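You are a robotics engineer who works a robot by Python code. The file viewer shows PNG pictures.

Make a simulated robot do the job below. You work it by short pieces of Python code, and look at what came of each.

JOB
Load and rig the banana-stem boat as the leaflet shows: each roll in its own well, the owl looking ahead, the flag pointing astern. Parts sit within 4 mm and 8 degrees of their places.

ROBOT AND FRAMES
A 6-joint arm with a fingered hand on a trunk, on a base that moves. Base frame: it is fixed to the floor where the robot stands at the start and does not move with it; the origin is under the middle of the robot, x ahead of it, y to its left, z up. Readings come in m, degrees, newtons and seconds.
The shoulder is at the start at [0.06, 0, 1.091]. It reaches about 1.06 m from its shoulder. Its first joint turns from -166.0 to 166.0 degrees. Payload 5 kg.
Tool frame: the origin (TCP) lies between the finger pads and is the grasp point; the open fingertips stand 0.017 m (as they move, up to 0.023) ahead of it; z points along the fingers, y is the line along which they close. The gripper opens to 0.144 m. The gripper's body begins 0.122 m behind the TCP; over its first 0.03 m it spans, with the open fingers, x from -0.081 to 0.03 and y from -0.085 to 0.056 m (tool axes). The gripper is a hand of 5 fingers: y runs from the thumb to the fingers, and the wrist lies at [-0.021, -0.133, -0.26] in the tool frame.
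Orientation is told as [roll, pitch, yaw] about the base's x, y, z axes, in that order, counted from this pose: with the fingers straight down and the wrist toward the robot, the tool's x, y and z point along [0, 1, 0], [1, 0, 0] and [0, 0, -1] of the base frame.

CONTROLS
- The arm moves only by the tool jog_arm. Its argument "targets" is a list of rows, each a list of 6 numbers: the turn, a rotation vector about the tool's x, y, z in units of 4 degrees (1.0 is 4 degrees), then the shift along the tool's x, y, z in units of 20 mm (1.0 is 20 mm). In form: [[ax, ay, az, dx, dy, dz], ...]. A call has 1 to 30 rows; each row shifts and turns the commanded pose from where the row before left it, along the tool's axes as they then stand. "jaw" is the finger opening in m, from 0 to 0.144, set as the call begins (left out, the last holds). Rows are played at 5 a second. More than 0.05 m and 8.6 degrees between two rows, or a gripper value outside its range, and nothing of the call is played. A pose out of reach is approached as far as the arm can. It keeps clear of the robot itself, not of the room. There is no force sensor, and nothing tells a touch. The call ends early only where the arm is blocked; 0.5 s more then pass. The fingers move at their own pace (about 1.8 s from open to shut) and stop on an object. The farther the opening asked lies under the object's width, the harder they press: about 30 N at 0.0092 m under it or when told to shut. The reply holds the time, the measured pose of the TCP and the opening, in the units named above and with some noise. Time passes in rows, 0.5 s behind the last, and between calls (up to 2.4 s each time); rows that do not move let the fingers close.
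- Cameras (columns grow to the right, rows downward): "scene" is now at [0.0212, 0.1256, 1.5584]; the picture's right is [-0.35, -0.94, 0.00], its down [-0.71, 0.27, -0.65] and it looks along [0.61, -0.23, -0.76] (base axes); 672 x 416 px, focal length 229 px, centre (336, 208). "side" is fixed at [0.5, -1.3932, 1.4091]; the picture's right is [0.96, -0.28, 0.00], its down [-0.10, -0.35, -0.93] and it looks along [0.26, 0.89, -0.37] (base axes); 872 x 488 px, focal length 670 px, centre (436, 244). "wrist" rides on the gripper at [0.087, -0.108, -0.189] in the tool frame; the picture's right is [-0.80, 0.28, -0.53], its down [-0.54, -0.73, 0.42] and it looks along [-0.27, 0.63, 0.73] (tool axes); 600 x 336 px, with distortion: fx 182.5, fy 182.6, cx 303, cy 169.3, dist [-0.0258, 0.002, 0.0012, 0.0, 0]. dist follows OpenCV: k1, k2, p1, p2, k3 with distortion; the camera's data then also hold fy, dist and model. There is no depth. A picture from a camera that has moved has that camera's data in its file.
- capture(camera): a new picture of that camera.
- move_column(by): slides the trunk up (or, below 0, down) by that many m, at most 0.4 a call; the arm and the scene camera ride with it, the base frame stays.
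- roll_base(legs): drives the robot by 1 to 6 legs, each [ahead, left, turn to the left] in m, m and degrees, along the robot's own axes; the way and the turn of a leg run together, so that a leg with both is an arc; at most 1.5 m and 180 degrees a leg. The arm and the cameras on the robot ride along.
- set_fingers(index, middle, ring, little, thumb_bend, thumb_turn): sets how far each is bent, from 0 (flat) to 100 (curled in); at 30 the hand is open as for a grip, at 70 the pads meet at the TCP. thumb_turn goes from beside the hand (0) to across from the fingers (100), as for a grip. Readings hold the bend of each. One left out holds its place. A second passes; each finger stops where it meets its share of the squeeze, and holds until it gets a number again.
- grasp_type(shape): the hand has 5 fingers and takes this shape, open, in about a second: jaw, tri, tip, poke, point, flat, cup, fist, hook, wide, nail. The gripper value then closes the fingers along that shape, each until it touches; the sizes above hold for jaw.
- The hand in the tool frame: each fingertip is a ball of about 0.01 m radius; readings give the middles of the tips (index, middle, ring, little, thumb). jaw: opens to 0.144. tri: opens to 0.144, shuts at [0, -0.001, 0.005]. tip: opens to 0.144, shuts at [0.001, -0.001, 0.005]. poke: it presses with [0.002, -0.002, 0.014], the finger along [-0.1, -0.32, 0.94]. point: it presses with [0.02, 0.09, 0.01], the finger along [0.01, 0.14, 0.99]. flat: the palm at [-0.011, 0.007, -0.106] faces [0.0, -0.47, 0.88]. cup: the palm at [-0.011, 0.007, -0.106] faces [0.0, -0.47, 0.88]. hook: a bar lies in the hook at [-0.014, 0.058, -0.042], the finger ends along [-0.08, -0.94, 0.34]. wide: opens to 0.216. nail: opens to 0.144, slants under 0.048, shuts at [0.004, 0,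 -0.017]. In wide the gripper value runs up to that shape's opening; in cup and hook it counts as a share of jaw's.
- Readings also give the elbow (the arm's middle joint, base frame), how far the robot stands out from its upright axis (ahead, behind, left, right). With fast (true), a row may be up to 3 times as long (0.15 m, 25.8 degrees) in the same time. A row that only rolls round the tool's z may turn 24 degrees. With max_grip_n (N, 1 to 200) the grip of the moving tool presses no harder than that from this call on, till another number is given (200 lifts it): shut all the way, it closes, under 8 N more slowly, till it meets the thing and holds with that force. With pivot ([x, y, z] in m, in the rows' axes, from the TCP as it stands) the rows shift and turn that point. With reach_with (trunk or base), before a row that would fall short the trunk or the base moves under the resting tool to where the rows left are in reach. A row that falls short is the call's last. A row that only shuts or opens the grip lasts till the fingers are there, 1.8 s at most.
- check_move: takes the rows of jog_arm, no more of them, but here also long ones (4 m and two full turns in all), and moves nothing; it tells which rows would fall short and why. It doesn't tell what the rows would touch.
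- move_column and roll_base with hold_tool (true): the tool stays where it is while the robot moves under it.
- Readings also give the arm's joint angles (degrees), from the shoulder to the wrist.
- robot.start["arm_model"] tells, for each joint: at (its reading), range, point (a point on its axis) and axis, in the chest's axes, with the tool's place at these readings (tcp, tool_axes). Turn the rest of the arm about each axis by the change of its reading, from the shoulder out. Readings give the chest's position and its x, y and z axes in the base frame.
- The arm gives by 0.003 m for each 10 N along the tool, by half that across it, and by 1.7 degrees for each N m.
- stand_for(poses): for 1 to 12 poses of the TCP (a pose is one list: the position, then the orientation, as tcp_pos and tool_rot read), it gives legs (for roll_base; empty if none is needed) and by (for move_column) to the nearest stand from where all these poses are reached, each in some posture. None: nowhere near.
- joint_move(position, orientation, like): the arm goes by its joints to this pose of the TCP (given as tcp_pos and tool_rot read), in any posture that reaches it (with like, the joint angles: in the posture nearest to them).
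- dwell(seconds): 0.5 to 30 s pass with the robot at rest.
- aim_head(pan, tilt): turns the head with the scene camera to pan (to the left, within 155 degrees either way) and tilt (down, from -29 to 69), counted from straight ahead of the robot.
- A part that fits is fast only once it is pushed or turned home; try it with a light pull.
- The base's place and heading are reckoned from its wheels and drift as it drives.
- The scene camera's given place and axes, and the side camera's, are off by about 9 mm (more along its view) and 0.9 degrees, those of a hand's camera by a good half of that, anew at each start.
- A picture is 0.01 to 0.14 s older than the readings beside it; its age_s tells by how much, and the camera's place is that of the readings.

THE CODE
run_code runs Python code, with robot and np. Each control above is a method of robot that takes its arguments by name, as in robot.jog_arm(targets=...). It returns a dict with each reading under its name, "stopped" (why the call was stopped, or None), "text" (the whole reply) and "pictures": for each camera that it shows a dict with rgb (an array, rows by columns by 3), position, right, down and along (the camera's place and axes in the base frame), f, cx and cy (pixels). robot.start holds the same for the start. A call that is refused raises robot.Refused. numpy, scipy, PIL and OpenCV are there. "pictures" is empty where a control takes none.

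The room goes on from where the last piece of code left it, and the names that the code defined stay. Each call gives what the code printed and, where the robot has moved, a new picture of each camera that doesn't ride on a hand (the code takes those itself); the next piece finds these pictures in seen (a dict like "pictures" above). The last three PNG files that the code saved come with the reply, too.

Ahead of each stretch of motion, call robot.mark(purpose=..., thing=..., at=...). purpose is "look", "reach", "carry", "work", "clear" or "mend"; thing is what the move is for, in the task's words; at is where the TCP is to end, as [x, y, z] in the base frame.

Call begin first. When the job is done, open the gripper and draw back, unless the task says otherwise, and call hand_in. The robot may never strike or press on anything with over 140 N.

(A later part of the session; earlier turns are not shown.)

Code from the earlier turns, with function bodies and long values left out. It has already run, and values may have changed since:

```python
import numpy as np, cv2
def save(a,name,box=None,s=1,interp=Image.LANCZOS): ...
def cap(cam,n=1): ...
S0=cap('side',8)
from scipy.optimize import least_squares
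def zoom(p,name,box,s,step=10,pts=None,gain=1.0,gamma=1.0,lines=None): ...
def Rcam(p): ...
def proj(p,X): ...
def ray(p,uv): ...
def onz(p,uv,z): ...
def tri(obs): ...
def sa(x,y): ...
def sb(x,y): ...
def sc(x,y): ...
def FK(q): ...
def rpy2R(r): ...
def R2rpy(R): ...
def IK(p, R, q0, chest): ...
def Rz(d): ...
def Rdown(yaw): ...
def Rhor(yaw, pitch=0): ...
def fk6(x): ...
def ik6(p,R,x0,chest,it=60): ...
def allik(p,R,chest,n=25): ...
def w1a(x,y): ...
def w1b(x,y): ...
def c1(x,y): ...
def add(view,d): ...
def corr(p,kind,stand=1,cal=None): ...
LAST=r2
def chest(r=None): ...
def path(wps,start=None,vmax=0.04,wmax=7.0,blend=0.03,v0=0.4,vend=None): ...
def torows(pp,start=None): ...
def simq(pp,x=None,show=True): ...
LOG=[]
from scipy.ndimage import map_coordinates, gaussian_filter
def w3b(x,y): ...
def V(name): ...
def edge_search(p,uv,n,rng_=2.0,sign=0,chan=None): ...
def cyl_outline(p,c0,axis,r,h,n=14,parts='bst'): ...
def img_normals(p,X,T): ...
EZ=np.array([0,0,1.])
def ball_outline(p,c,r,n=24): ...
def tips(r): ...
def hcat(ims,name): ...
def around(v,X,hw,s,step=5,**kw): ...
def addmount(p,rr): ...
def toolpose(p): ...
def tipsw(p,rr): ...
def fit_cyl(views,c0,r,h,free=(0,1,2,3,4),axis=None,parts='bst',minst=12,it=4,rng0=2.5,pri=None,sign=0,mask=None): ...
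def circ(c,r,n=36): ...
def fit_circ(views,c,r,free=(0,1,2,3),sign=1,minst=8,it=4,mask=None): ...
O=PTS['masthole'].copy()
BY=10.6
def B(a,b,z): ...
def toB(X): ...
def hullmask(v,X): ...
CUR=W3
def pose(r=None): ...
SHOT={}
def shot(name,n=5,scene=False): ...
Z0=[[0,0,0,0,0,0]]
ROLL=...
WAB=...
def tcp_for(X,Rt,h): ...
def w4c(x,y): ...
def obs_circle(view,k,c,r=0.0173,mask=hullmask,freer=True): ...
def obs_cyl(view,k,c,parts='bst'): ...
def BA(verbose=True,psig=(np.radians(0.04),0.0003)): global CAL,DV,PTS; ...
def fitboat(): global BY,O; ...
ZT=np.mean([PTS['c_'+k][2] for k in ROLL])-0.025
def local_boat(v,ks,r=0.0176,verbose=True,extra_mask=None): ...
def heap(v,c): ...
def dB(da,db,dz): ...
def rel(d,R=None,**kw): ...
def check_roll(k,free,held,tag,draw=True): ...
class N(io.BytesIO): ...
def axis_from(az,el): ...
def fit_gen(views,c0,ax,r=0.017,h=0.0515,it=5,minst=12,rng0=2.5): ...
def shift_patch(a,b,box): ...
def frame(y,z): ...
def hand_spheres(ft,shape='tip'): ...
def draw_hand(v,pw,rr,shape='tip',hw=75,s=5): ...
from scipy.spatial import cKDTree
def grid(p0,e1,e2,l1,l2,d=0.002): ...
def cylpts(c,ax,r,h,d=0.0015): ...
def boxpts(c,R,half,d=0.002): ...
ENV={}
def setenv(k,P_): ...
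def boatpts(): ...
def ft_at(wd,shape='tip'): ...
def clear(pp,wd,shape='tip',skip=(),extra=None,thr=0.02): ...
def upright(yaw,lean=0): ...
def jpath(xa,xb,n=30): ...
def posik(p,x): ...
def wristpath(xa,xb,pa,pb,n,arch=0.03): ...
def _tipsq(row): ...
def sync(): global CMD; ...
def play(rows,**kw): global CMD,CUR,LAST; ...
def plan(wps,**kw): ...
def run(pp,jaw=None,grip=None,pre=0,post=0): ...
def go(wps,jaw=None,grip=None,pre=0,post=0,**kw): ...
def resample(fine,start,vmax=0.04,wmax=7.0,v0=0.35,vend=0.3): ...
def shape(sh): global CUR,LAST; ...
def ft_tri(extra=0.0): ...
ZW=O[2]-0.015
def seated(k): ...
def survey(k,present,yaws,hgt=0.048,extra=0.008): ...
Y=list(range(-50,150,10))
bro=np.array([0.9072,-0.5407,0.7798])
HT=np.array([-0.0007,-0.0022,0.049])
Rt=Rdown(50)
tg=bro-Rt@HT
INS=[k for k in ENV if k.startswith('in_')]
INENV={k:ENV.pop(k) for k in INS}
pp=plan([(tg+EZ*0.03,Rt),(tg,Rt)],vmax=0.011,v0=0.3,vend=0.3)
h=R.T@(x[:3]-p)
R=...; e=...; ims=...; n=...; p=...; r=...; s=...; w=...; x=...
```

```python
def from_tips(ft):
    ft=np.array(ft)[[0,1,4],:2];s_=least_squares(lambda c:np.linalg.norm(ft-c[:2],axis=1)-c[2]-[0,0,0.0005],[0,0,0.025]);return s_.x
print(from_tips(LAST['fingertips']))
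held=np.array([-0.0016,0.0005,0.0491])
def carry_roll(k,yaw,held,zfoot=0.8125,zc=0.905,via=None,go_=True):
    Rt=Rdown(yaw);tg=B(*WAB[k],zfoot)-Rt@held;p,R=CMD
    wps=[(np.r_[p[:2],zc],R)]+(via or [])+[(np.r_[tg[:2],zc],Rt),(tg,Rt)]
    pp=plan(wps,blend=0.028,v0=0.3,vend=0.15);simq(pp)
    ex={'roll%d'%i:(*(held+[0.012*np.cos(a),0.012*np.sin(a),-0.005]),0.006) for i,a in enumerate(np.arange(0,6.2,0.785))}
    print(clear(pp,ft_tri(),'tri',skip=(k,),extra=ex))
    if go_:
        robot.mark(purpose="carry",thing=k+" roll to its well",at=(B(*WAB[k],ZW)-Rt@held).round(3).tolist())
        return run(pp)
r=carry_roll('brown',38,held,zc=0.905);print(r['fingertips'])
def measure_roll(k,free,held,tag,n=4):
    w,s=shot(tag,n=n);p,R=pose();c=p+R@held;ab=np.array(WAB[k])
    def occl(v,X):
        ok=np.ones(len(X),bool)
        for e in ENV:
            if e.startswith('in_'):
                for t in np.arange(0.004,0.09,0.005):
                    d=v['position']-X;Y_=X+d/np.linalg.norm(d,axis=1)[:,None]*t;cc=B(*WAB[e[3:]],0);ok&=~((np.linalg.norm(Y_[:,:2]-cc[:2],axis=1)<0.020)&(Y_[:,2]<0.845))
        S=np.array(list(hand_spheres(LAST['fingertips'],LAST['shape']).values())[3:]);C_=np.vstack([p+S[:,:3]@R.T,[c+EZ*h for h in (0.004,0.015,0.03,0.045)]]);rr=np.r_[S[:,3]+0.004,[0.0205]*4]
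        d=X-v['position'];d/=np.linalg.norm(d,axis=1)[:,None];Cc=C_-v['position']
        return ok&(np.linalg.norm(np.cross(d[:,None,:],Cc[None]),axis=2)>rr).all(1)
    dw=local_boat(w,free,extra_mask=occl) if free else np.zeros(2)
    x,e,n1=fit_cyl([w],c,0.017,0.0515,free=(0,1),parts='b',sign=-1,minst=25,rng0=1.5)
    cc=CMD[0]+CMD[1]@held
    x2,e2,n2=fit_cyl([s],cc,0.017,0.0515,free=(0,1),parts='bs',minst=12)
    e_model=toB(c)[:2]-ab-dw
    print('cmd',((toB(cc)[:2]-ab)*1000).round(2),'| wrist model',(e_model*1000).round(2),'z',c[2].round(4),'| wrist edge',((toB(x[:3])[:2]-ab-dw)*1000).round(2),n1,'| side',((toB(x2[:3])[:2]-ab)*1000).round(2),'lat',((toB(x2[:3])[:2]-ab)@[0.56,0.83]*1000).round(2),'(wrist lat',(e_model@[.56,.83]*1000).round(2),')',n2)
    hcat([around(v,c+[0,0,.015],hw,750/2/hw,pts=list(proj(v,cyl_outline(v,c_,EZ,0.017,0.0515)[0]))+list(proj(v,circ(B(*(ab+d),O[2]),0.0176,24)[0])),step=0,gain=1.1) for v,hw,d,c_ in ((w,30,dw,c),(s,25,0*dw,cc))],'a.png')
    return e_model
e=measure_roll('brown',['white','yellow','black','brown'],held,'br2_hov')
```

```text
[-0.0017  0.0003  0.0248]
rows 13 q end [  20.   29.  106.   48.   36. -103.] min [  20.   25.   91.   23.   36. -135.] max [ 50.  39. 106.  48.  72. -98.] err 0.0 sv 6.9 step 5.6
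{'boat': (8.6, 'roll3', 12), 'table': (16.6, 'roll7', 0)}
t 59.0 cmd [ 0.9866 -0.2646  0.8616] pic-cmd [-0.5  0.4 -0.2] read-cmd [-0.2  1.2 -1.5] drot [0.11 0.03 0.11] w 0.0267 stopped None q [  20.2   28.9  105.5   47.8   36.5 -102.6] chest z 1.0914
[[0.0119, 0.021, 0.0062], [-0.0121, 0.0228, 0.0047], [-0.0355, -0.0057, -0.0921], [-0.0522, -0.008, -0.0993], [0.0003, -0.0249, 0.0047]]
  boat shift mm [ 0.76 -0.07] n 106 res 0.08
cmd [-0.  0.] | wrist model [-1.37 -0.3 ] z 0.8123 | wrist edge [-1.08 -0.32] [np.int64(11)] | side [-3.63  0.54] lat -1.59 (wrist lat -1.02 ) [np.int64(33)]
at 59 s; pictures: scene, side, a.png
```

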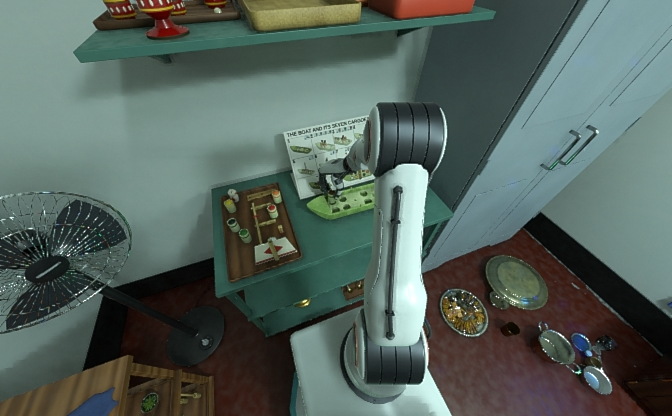

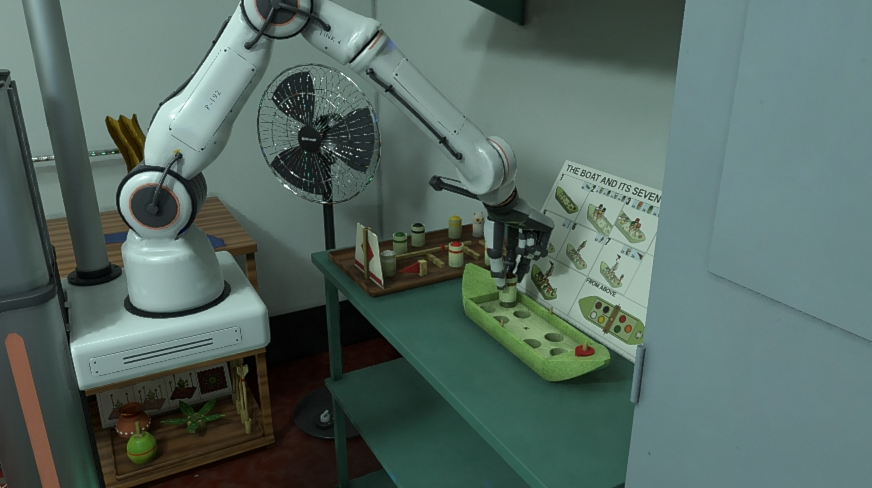

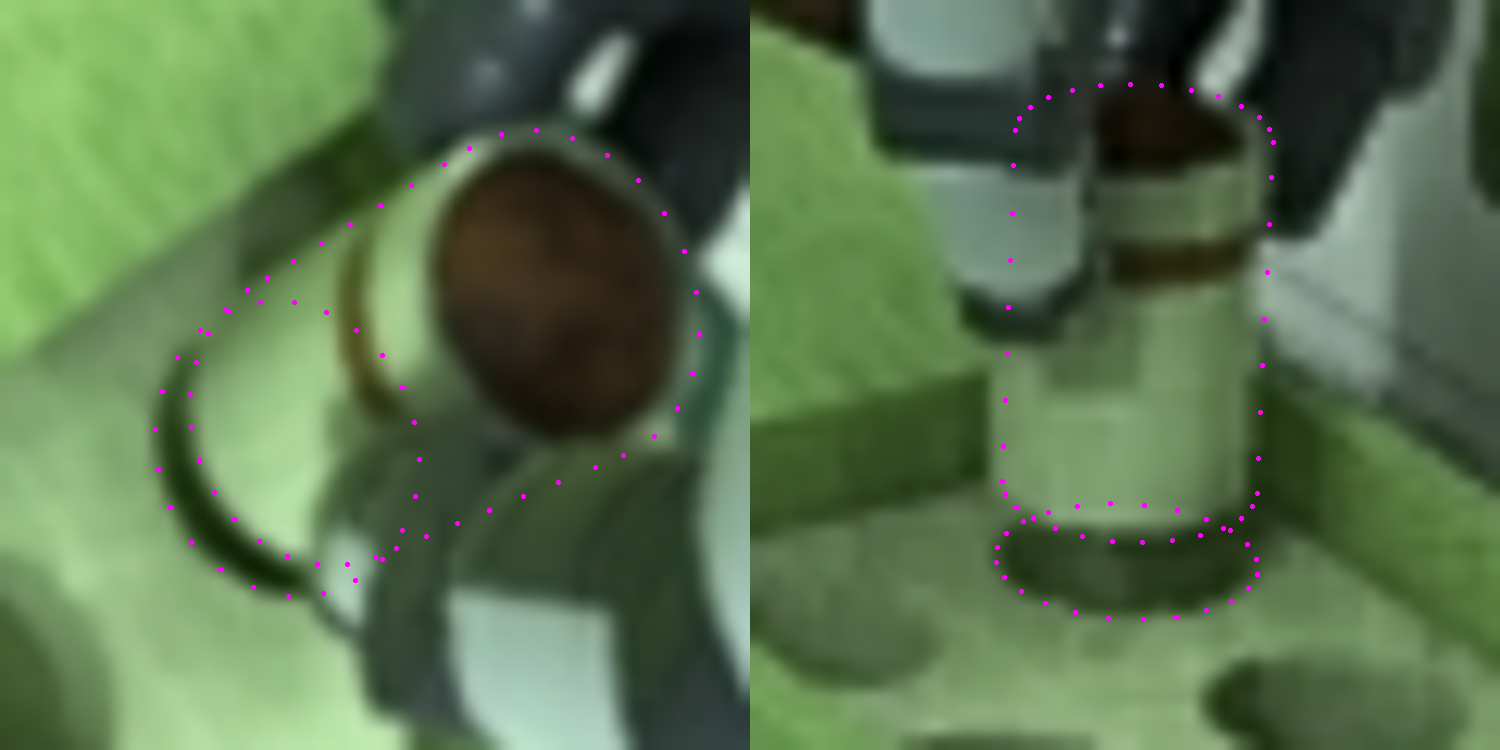

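```python
def occl_fn(p,R,c):
    def occl(v,X):
        ok=np.ones(len(X),bool);d=v['position']-X;d/=np.linalg.norm(d,axis=1)[:,None]
        for e in ENV:
            if e.startswith('in_'):
                cc=B(*WAB[e[3:]],0)
                for t in np.arange(0.004,0.09,0.004):
                    Y_=X+d*t;ok&=~((np.linalg.norm(Y_[:,:2]-cc[:2],axis=1)<0.020)&(Y_[:,2]<0.845))
        S=np.array(list(hand_spheres(LAST['fingertips'],LAST['shape']).values())[3:]);C_=p+S[:,:3]@R.T;rr=S[:,3]+0.004
        if c is not None: C_=np.vstack([C_,[c+EZ*h for h in (0.006,0.015,0.03,0.045)]]);rr=np.r_[rr,[0.0195]*4]
        Cc=C_-v['position']
        return ok&(np.linalg.norm(np.cross(d[:,None,:],Cc[None]),axis=2)>rr).all(1)
    return occl
def rays2(pairs):
    A=np.zeros((3,3));b=np.zeros(3)
    for X,d,wt in pairs:
        d=d/np.linalg.norm(d);M=(np.eye(3)-np.outer(d,d))*wt;A+=M;b+=M@X
    return np.linalg.solve(A,b)
def measure_roll(k,free,held,tag,n=4,new=True):
    if new: w,s=shot(tag,n=n)
    else: w,s=corr(SHOT[tag]['w'],'wrist'),corr(SHOT[tag]['s'],'side')
    p,R=pose();c=p+R@held;ab=np.array(WAB[k]);oc=occl_fn(p,R,c)
    dw=local_boat(w,free,extra_mask=oc) if free else np.zeros(2)
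    x,e,n1=fit_cyl([w],c,0.017,0.0515,free=(0,1),parts='b',sign=-1,minst=25,rng0=1.5)
    cc=CMD[0]+CMD[1]@held
    x2,e2,n2=fit_cyl([s],cc,0.017,0.0515,free=(0,1),parts='bs',minst=12)
    Xw=(x[:3]+c)/2-dB(*dw,0) if n1[0]>=8 else c-dB(*dw,0)
    X=rays2([(Xw,c-w['position'],1.),(x2[:3],cc-s['position'],0.7),(cc,EZ,0.02),(cc,dB(1,0,0),0.1)]);f=lambda X:((toB(X)[:2]-ab)*1000).round(2)
    print('cmd',f(cc),cc[2].round(4),'| wrist model',f(c-dB(*dw,0)),c[2].round(4),'edge',f(x[:3]-dB(*dw,0)),n1,'| side',f(x2[:3]),n2,'| JOINT',f(X),'z',X[2].round(4))
    hcat([around(v,c+[0,0,.015],hw,750/2/hw,pts=list(proj(v,cyl_outline(v,c_,EZ,0.017,0.0515)[0]))+list(proj(v,circ(B(*(ab+d),O[2]),0.0176,24)[0])),step=0,gain=1.1) for v,hw,d,c_ in ((w,30,dw,X+dB(*dw,0)),(s,25,0*dw,X))],'a.png')
    return toB(X)[:2]-ab,X[2]
e,z=measure_roll('brown',['white','yellow','black','brown'],held,'br2_hov',new=False)
def nudge(d,vmax=0.005,**kw):
    p,R=CMD;return go([(p+np.array(d),R)],vmax=vmax,**kw)
r=nudge(dB(-e[0],-e[1],0.8050-z),v0=0.6,vend=0.4)
e,z=measure_roll('brown',['white','yellow','black'],held,'br2_low')
```

```text
boat shift mm [ 0.76 -0.07] n 109 res 0.09
cmd [-0.  0.] 0.8125 | wrist model [-1.37 -0.3 ] 0.8123 edge [-1.07 -0.32] [np.int64(11)] | side [-3.63  0.54] [np.int64(33)] | JOINT [-1.41 -0.86] z 0.8135
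t 60.0 cmd [ 0.9878 -0.2659  0.8531] pic-cmd [-1.8  0.7  0.3] read-cmd [-0.8 -0.5 -1.4] drot [0.08 0.17 0.1 ] w 0.0267 stopped None q [  20.3   29.9  105.4   49.    36.  -103.8] chest z 1.0914
  boat shift mm [ 0.37 -1.33] n 92 res 0.09
cmd [1.4  0.86] 0.804 | wrist model [-0.11  0.39] 0.8043 edge [0.23 0.79] [np.int64(11)] | side [-3.03  2.05] [np.int64(27)] | JOINT [-0.12  0.12] z 0.8054
at 60 s; pictures: scene, side, a.png
```

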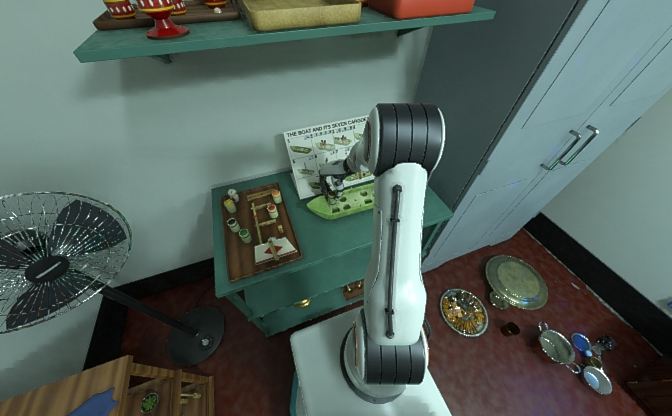

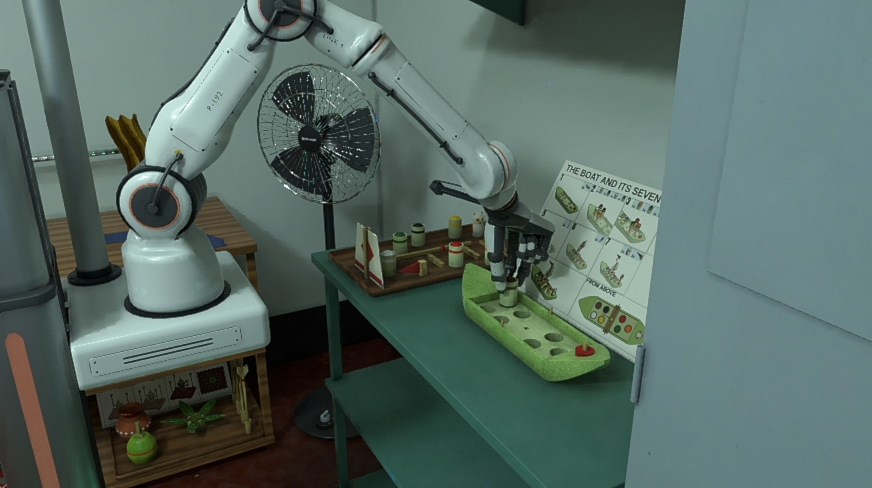

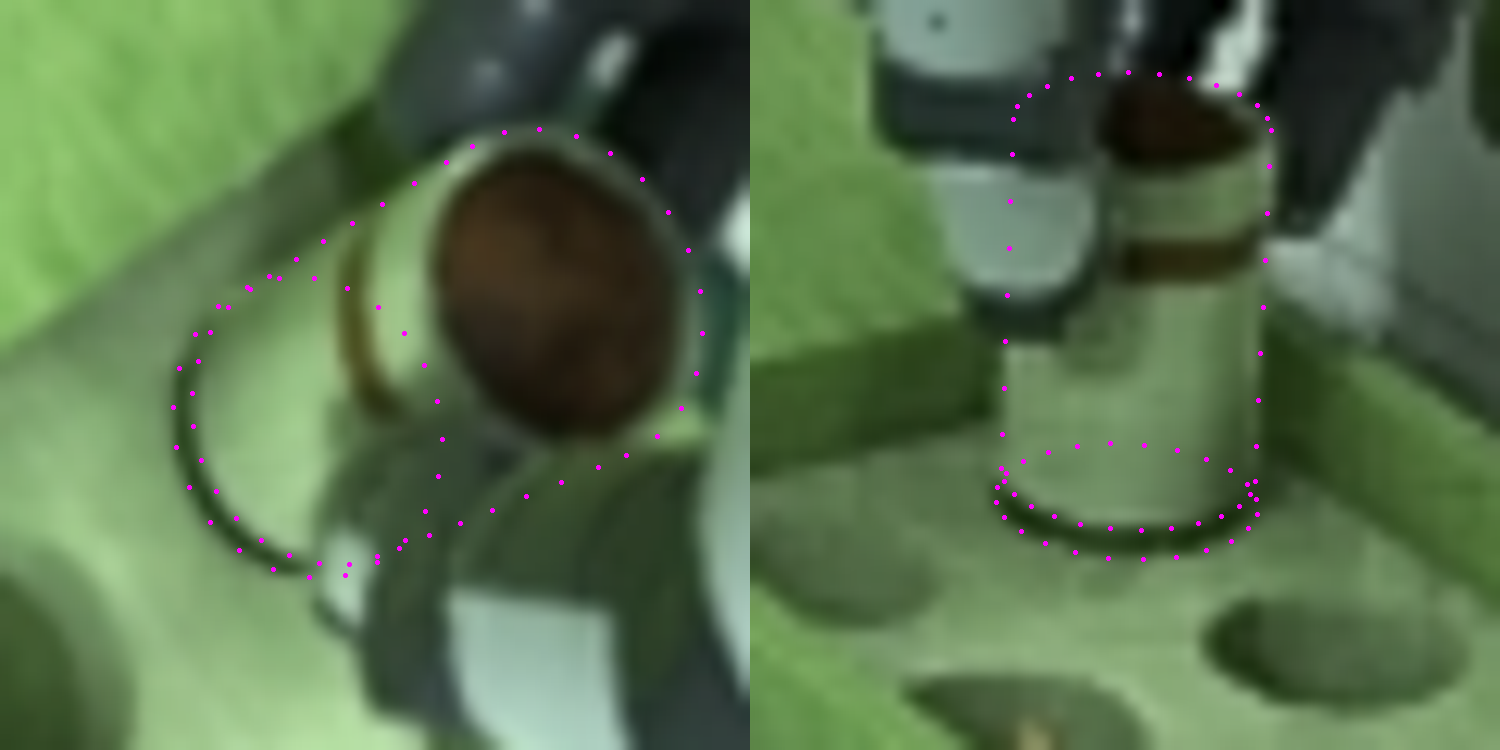

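```python
def inhand(tags,name='b.png',box=(265,180,325,240),s=7):
    hcat([zoom(SHOT[k]['w'],N(),box,s,gamma=0.8,step=5) for k in tags],name)
r=nudge(dB(-e[0]*.5,-e[1]*.5,-0.007),vmax=0.003,v0=0.7,vend=0.7);print(r['fingertips'])
w,s=shot('br2_in1',n=3);print(shift_patch(SHOT['br2_low']['w']['rgb'],SHOT['br2_in1']['w']['rgb'],(284,194,314,216)))
inhand(['br2_low','br2_in1'],s=11)
around(s,B(*WAB['brown'],0.81),30,12,step=0,gain=1.3).save('a.png')
```

```text
t 61.0 cmd [ 0.9877 -0.2659  0.8461] pic-cmd [-1.6  0.9 -1.2] read-cmd [-1.8  1.1 -0.6] drot [-0.05  0.17  0.24] w 0.0267 stopped None q [  20.3   30.6  105.5   50.3   35.6 -105.1] chest z 1.0914
[[0.0119, 0.021, 0.0062], [-0.0121, 0.0228, 0.0047], [-0.0355, -0.0057, -0.0921], [-0.0522, -0.008, -0.0993], [0.0003, -0.0249, 0.0047]]
(array([ 0.  , -0.01], dtype=float32), 0.995)
at 61 s; pictures: scene, side, b.png, a.png
```

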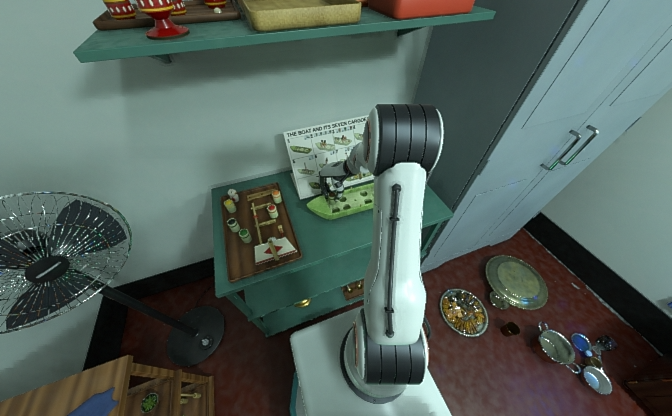

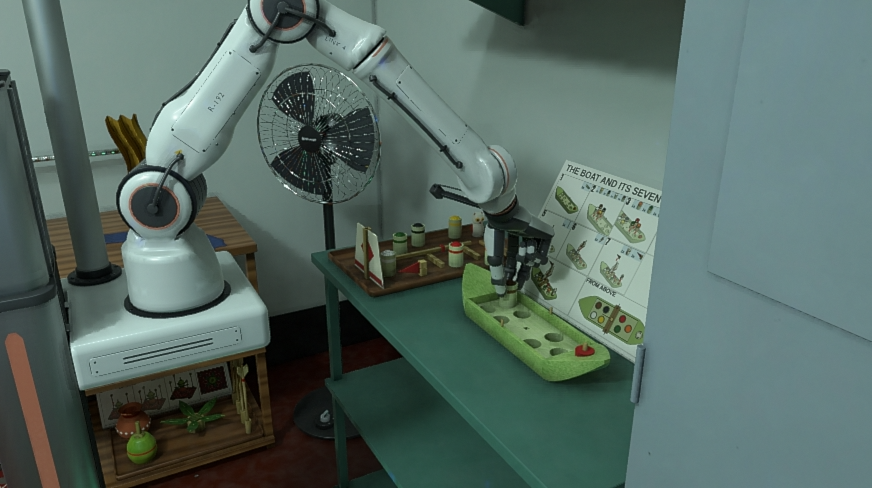

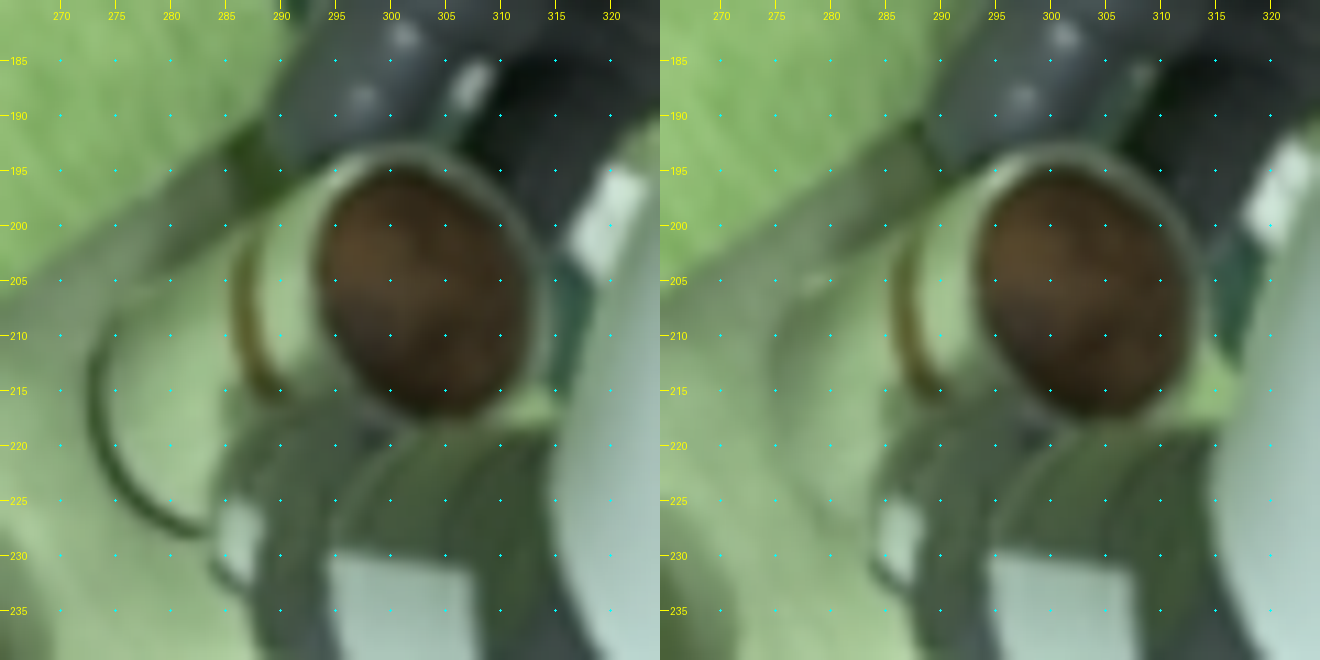

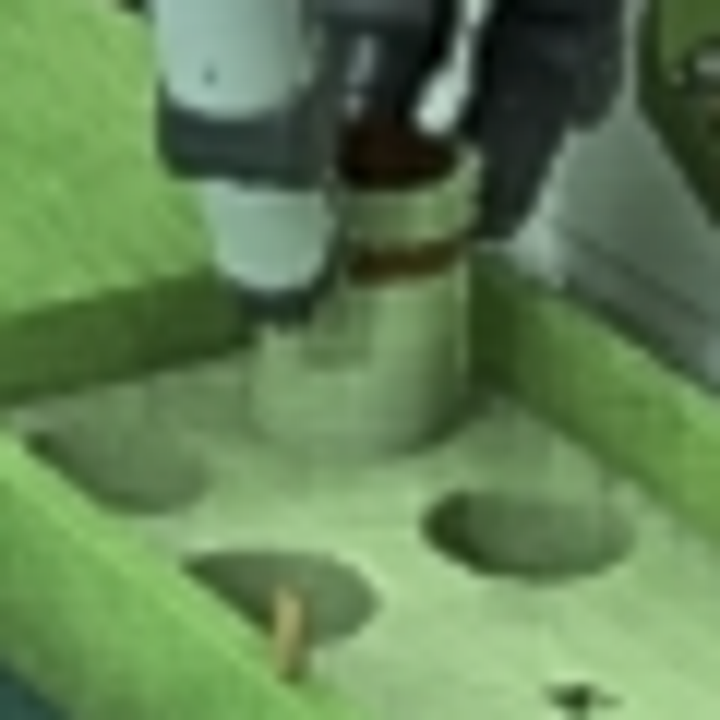

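```python
r=nudge([0,0,-0.012],vmax=0.004,v0=0.7,vend=0.3);print(r['fingertips'])
w,s=shot('br2_in2',n=3);print(shift_patch(SHOT['br2_low']['w']['rgb'],SHOT['br2_in2']['w']['rgb'],(288,194,314,216)))
def boat_moved(s): return [shift_patch(S0['rgb'],s['rgb'],b)[0] for b in ((568,338,615,375),(455,258,482,300))]
print(boat_moved(s))
print('hand drop px',shift_patch(SHOT['br2_in1']['s']['rgb'][0:,:],np.roll(s['rgb'],-6,0),(488,215,545,255)))
inhand(['br2_in1','br2_in2'],s=11)
around(s,B(*WAB['brown'],0.81),30,12,step=0,gain=1.3,pts=proj(s,cyl_outline(s,B(*WAB['brown'],ZW),EZ,.017,.0515)[0])).save('a.png')
```

```text
t 62.3 cmd [ 0.9877 -0.2659  0.8341] pic-cmd [-0.7  0.8  2.8] read-cmd [0.4 1.2 0.9] drot [0.08 0.08 0.14] w 0.0272 stopped None q [  20.3   31.8  105.4   52.3   34.9 -106.9] chest z 1.0914
[[0.0127, 0.0199, 0.0055], [-0.0123, 0.0216, 0.0047], [-0.0355, -0.0057, -0.0921], [-0.0522, -0.008, -0.0993], [0.0001, -0.0256, 0.0039]]
(array([-0.09,  0.56], dtype=float32), 0.981)
[array([0.01, 0.02], dtype=float32), array([ 0.09, -0.01], dtype=float32)]
hand drop px (array([-0.12, -1.02], dtype=float32), 0.987)
at 62 s; pictures: scene, side, b.png, a.png
```

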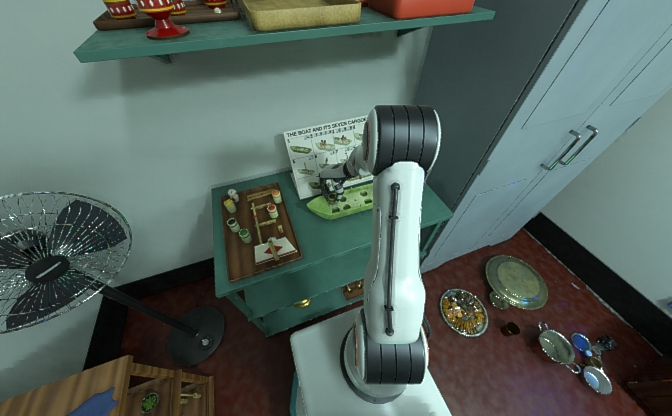

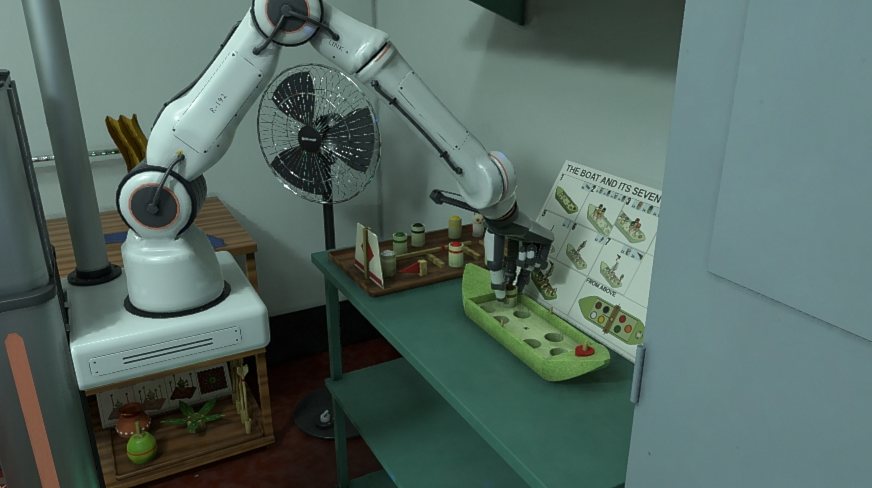

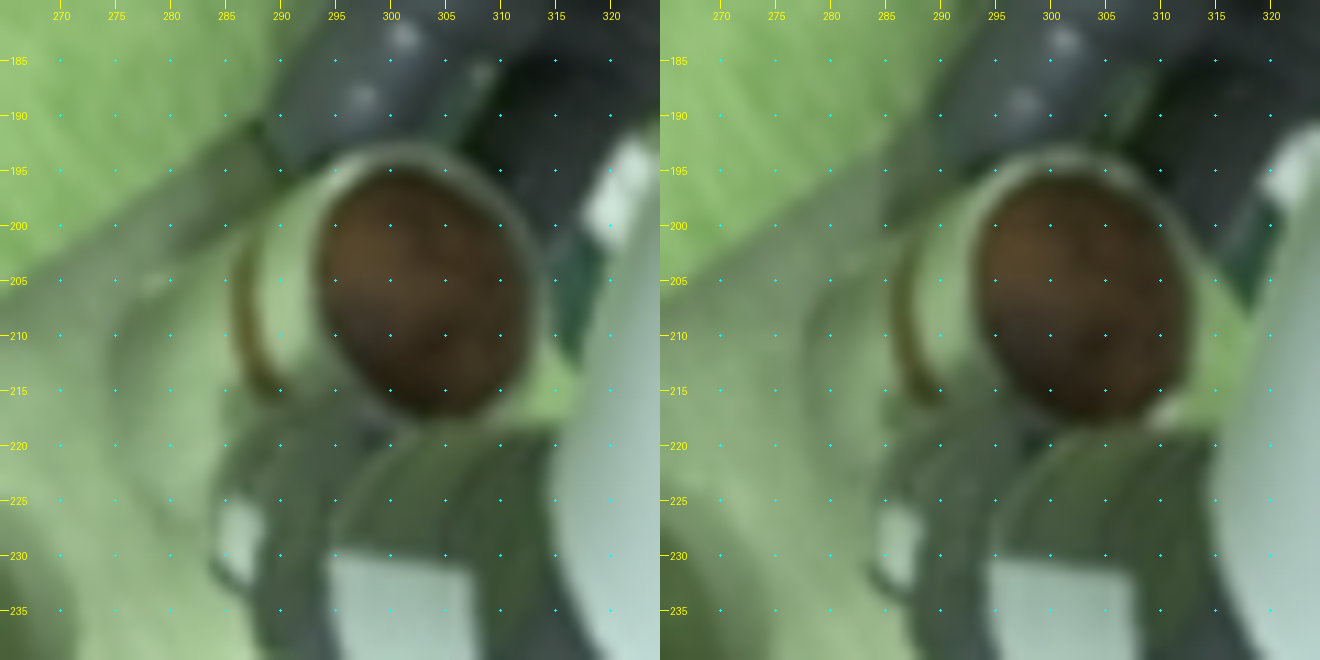

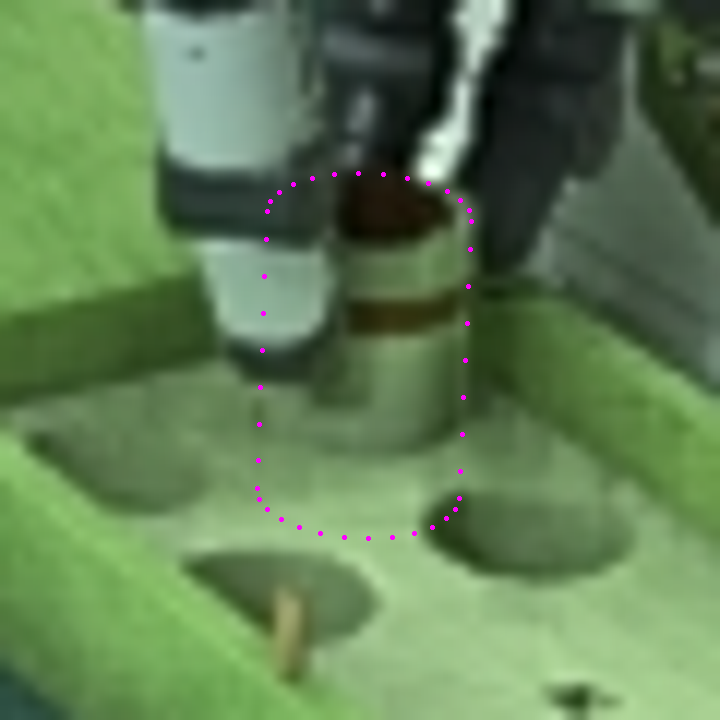

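```python
HT=np.array([-0.0012,0.0003,0.0497])
ENV['in_brown']=INENV['in_brown'];ENV.pop('brown')
def reach_roll(k,yaw,jaw,zc=0.90,stop_above=0.0,via=None,go_=True,release=True,skip=()):
    Rt=Rdown(yaw);tg=np.r_[ROLL[k],ZT]-Rt@HT+EZ*stop_above;p,R=CMD
    wps=[(np.r_[p[:2],zc+0.005],R)]+(via or [])+[(np.r_[tg[:2],zc],Rt),(tg,Rt)]
    pp=plan(wps,blend=0.025,v0=0.25,vend=0.15);simq(pp)
    fine=plan(wps,blend=0.025,vmax=0.006,wmax=2)
    print(clear(fine[2:],ft_tri(jaw-0.027),'tri',skip=skip))
    if go_:
        robot.mark(purpose="reach",thing=k+" roll",at=(tg-EZ*stop_above).round(3).tolist())
        return run(pp,jaw=jaw)
def let_go(k,jaw):
    robot.mark(purpose="clear",thing=k+" roll in its well",at=(CMD[0]+EZ*0.06).round(3).tolist())
    return play(Z0,jaw=jaw)
def check_seat(k,s):
    c=B(*WAB[k],ZW)
    # the rim and the filling's top give the height
    best=[]
    g=s['rgb'].astype(np.float32)
    x,e,n=fit_cyl([s],c,0.017,0.0515,free=(2,),parts='t',rng0=2)
    print(k,'foot z if upright in its well',x[2].round(4),'(bottom',ZW.round(4),')',e,n,'boat',boat_moved(s))
    return around(s,B(*WAB[k],0.815),30,12,step=0,gain=1.3,pts=proj(s,cyl_outline(s,c,EZ,.017,.0515,parts='st')[0]))
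reach_roll('black',65,0.040,go_=False)
r=let_go('brown',0.040);print(r['fingertips'])
r=reach_roll('black',65,0.040)
w,s=shot('bk_pre',n=3)
x,e,n=fit_cyl([w],np.r_[ROLL['black'],ZT],0.017,0.0515,free=(0,1),sign=-1);p,R=pose();h=R.T@(x[:3]-p);print('in tool',h,e,n)
hcat([check_seat('brown',s),around(w,x[:3]+EZ*.03,40,9,step=0,pts=proj(w,cyl_outline(w,x[:3],EZ,.017,.0515)[0]))],'a.png')
```

```text
rows 17 q end [-20.  39.  93.  45.  29. -85.] min [ -20.   23.   93.   36.   29. -105.] max [ 20.  39. 107.  50.  39. -77.] err 0.0 sv 5.5 step 4.8
{'boat': (13.6, 'tip0', 0), 'black': (2.9, 'tip1', 89), 'green': (15.2, 'th3', 91), 'in_brown': (3.1, 'tip0', 0)}
t 63.8 cmd [ 0.9877 -0.2659  0.8341] pic-cmd [0.  0.5 2.5] read-cmd [-1.   0.2  3.2] drot [ 0.08 -0.2  -0.01] w 0.044 stopped None q [  20.3   31.6  105.5   52.6   34.8 -107.2] chest z 1.0914
[[0.0124, 0.0314, 0.0046], [-0.0137, 0.0317, 0.0063], [-0.0348, -0.0088, -0.0799], [-0.052, -0.0108, -0.0888], [0.0003, -0.0317, 0.0031]]
rows 17 q end [-20.  39.  93.  45.  29. -85.] min [ -20.   23.   93.   36.   29. -105.] max [ 20.  39. 107.  50.  39. -77.] err 0.0 sv 5.5 step 4.8
{'boat': (13.6, 'tip0', 0), 'black': (2.9, 'tip1', 89), 'green': (15.2, 'th3', 91), 'in_brown': (3.1, 'tip0', 0)}
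t 68.4 cmd [0.9094 0.1467 0.8375] pic-cmd [0.2 0.8 1.6] read-cmd [0.4 0.2 0.6] drot [-0.02  0.09  0.04] w 0.0408 stopped None q [-19.6  38.2  93.7  44.6  29.1 -84.8] chest z 1.0918
in tool [-0.0024  0.0032  0.0513] 0.08672160768624881 [np.int64(41)]
brown foot z if upright in its well 0.7858 (bottom 0.7864 ) 0.32662875137275893 [np.int64(19)] boat [array([-0.84, -0.71], dtype=float32), array([ 0.24, -0.48], dtype=float32)]
at 68 s; pictures: scene, side, a.png
```

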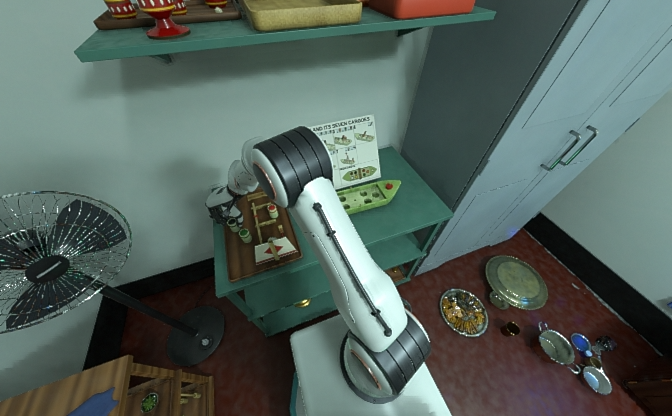

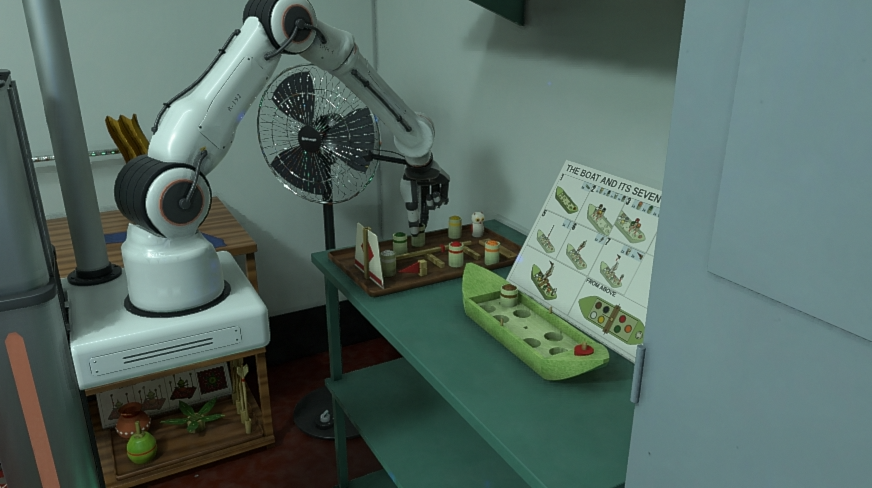

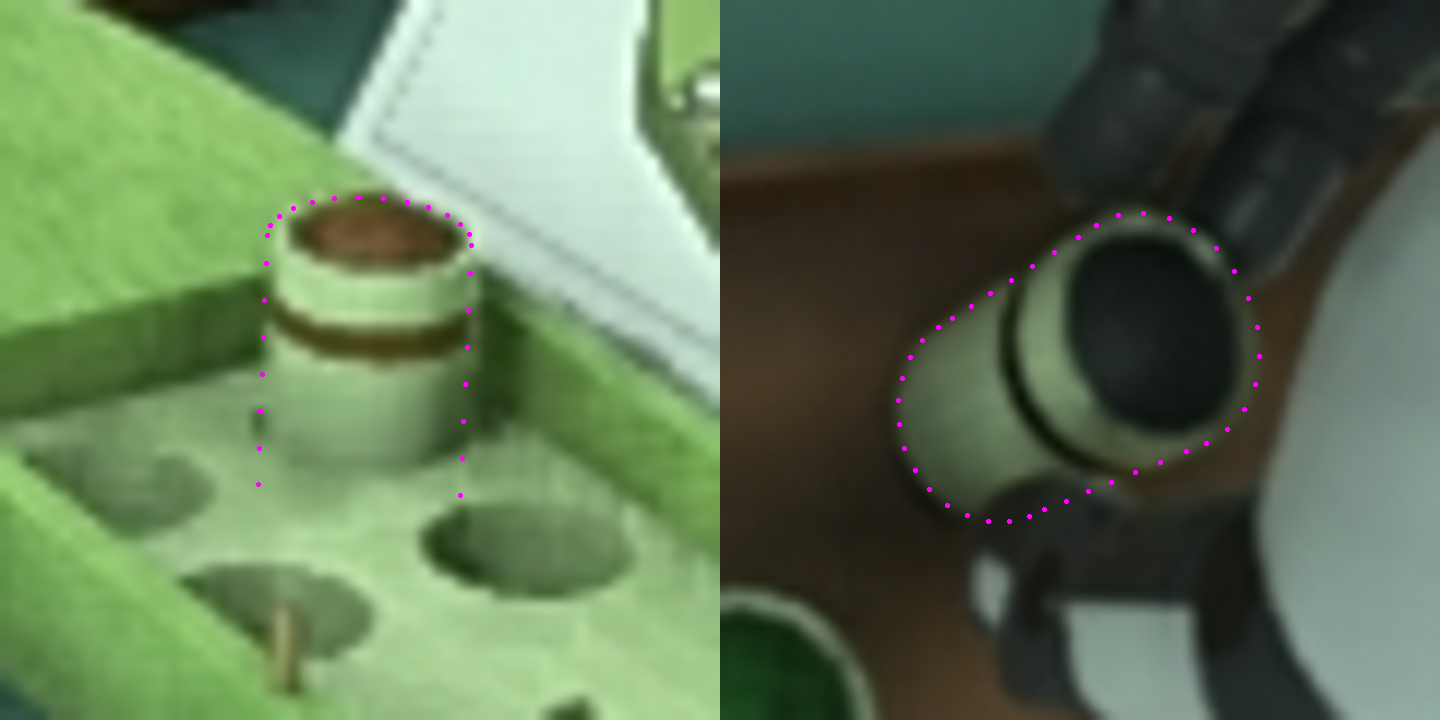

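```python
O0=O.copy();BY0=BY
def Bp(a,b,z,O_,Y_):
    s_,c_=np.sin(np.radians(Y_)),np.cos(np.radians(Y_));return np.stack([O_[0]+a*s_+b*c_,O_[1]-a*c_+b*s_,z+0*a],-1)
# rigid tracking of the hull in the fixed side camera against the start picture
_s0=corr(S0,'side');_ref=[]
for a in np.arange(-0.218,0.2181,0.002):
    t=max(0,(abs(a)-0.129)/0.092);hw_=0.061*(1-t**1.5)+0.005*t
    for b in np.arange(-hw_-0.002,hw_+0.002,0.002):
        if t>0:
            if abs(a-0.165)>0.03: _ref.append((a,b,0.8197+0.031*t))
        elif abs(b)>0.048:_ref.append((a,b,0.8197))
        elif b>-0.018 and a<0.09:_ref.append((a,b,0.8014))
    for z in np.arange(0.779+0.05*t,0.8197+0.031*t,0.002):
        if abs(a)<0.13:_ref.append((a,-hw_,z))
_ref=np.array(_ref)
def _lum(p):
    g=p['rgb'].astype(np.float32);g=np.log(g.mean(2)+10);return gaussian_filter(g,0.6)-gaussian_filter(g,3.0)
def track_boat(s,apply=True):
    g0=_lum(S0);g1=_lum(s);smp=lambda g,u:map_coordinates(g,[u[:,1],u[:,0]],order=3,prefilter=False)
    ref=smp(g0,proj(_s0,Bp(*_ref.T,O0,BY0)))
    f=lambda x:(smp(g1,proj(_s0,Bp(*_ref.T,O0+np.r_[x[:2],0]/1000,BY0+x[2])))-ref)/0.02
    s_=least_squares(f,np.r_[(O-O0)[:2]*1000,BY-BY0],loss='cauchy',diff_step=None,x_scale=[1,1,.3]);print('boat moved (mm, mm, deg)',s_.x.round(2),'res',np.median(np.abs(s_.fun)).round(2))
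    if apply:setboat(O0+np.r_[s_.x[:2],0]/1000,BY0+s_.x[2])
    return s_.x
def setboat(O_,Y_):
    global O,BY
    ch=np.linalg.norm(O_-O)>0.0003 or abs(Y_-BY)>0.1;O,BY=O_,Y_
    if ch:
        setenv('boat',boatpts())
        for k in WAB:
            INENV['in_'+k]=cKDTree(seated(k))
            if 'in_'+k in ENV:ENV['in_'+k]=INENV['in_'+k]
track_boat(corr(SHOT['br2_in2']['s'],'side'),apply=False);track_boat(s)
print([local_boat(s,[k],verbose=False)*1000 for k in ('white','black','yellow','red','green','orange')])
print([(lambda o,y:(setboat(O0,BY0),local_boat(_s0,[k],verbose=False)*1000,setboat(o,y))[1])(O.copy(),BY) for k in ('black','red')])
def grip_roll(k,tag):
    r=play(Z0,jaw=0.0,max_grip_n=8);ft=from_tips(r['fingertips'])
    w,s=shot(tag,n=4);p,R=pose();c=p+R@np.r_[ft[:2],CMD[0][2]+0.0006-ZT]
    x,e,n=fit_cyl([w],c,0.017,0.0515,free=(0,1,5,6),parts='bst',sign=-1);h=R.T@(x[:3]-p);print('tips centre',ft,'held',h,'tilt deg (tool)',np.degrees(R.T@np.r_[x[5:],0]).round(1),e,n)
    around(w,x[:3]+EZ*.03,35,10,step=0,gain=1.3,pts=proj(w,cyl_outline(w,x[:3],np.r_[x[5:],1],.017,.0515)[0])).save('a.png')
    return h
held=grip_roll('black','bk_grip')
```

```text
boat moved (mm, mm, deg) [ 0.03 -0.04 -0.01] res 0.27
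boat moved (mm, mm, deg) [ 0.66  2.5  -0.27] res 0.5
[array([-0.5888,  0.1115]), array([-0.1277,  0.0456]), array([-0.5591, -0.3712]), array([-0.07  ,  0.1804]), array([ 0.0982, -0.0916]), array([ 0.4   , -0.0526])]
[array([-0.1383,  0.163 ]), array([ 0.2941, -0.0641])]
t 69.5 cmd [0.9094 0.1467 0.8375] pic-cmd [0.1 0.8 1.2] read-cmd [0.4 0.2 0.2] drot [-0.05  0.11  0.05] w 0.0249 stopped None q [-19.6  38.3  93.7  44.6  29.1 -84.8] chest z 1.0917
tips centre [-0.0017 -0.0001  0.0249] held [-0.0019 -0.0002  0.0503] tilt deg (tool) [ 0.3 -0.2  0. ] 0.06071020221882033 [np.int64(37)]
at 70 s; pictures: scene, side, a.png
```

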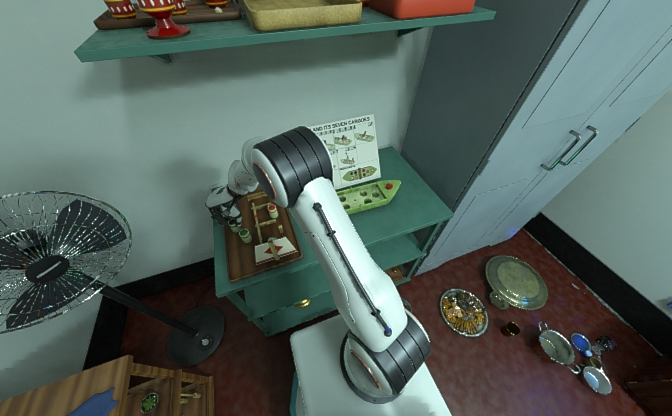

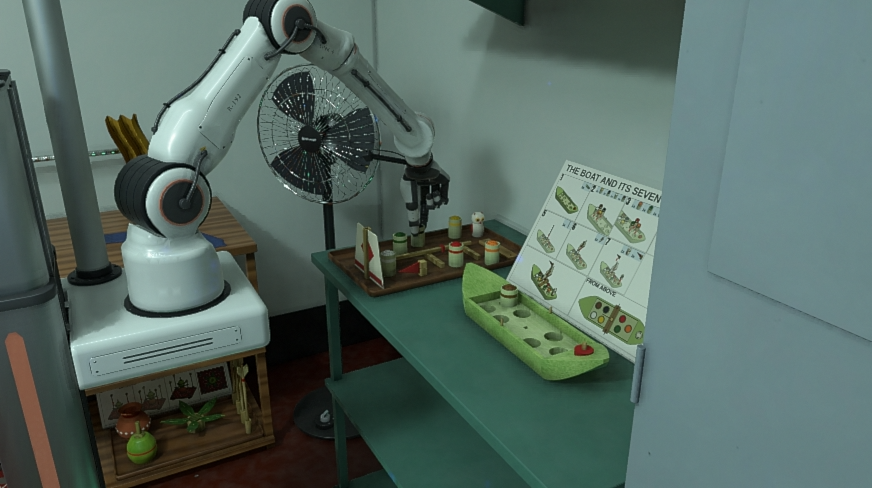

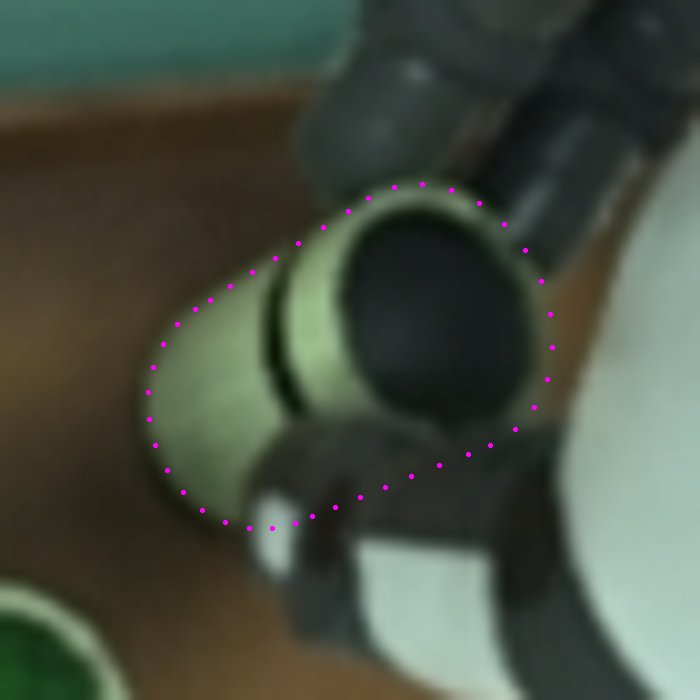

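```python
FF=np.array([0.0012,0.0007,-0.0006])
def carry_roll(k,yaw,held,zfoot=0.8065,zc=0.915,via=None,go_=True):
    Rt=Rdown(yaw);tg=B(*WAB[k],zfoot)+dB(*FF)-Rt@held;p,R=CMD
    wps=[(np.r_[p[:2],zc],R)]+(via or [])+[(np.r_[tg[:2],zc],Rt),(tg,Rt)]
    pp=plan(wps,blend=0.022,v0=0.25,vend=0.1);simq(pp);fine=plan(wps,blend=0.022,vmax=0.006,wmax=2)
    ex={'roll%d'%i:(*(held+[0.012*np.cos(a),0.012*np.sin(a),-0.005]),0.0055) for i,a in enumerate(np.arange(0,6.2,0.52))}
    c=clear(fine[3:],ft_tri(),'tri',skip=(k,),extra=ex);print(c)
    assert all(v[0]>1.5 for v in c.values())
    if go_:
        robot.mark(purpose="carry",thing=k+" roll to its well",at=(B(*WAB[k],ZW+0.004)-Rt@held).round(3).tolist())
        return run(pp)
r=carry_roll('black',26,held);print(r['fingertips'])
e,z=measure_roll('black',['white','yellow','red','green'],held,'bk_hov')
```

```text
rows 19 q end [ 23.  29. 106.  51.  29. -95.] min [-20.  21.  93.  33.  29. -95.] max [ 23.  37. 109.  51.  35. -76.] err 0.0 sv 5.6 step 4.6
{'boat': (5.1, 'roll6', 98), 'tray': (20.0, 'roll8', 0), 'in_brown': (13.3, 'tip0', 98)}
t 74.4 cmd [ 0.9985 -0.3114  0.8562] pic-cmd [-2.  -0.6  0.5] read-cmd [-1.5  0.1  0.8] drot [0.14 0.03 0.02] w 0.0241 stopped None q [ 23.1  29.  106.3  51.1  29.7 -95.1] chest z 1.0906
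[[0.0131, 0.0179, 0.0062], [-0.0121, 0.0226, 0.0063], [-0.0362, -0.0062, -0.0932], [-0.0519, -0.0084, -0.1002], [-0.0011, -0.0265, 0.0043]]
  boat shift mm [ 1.44 -1.02] n 151 res 0.15
cmd [1.2 0.7] 0.8059 | wrist model [-0.19 -0.39] 0.8063 edge [ 0.47 -0.4 ] [np.int64(11)] | side [ 0.62 -0.42] [np.int64(34)] | JOINT [ 0.27 -0.02] z 0.8057
at 74 s; pictures: scene, side, a.png
```

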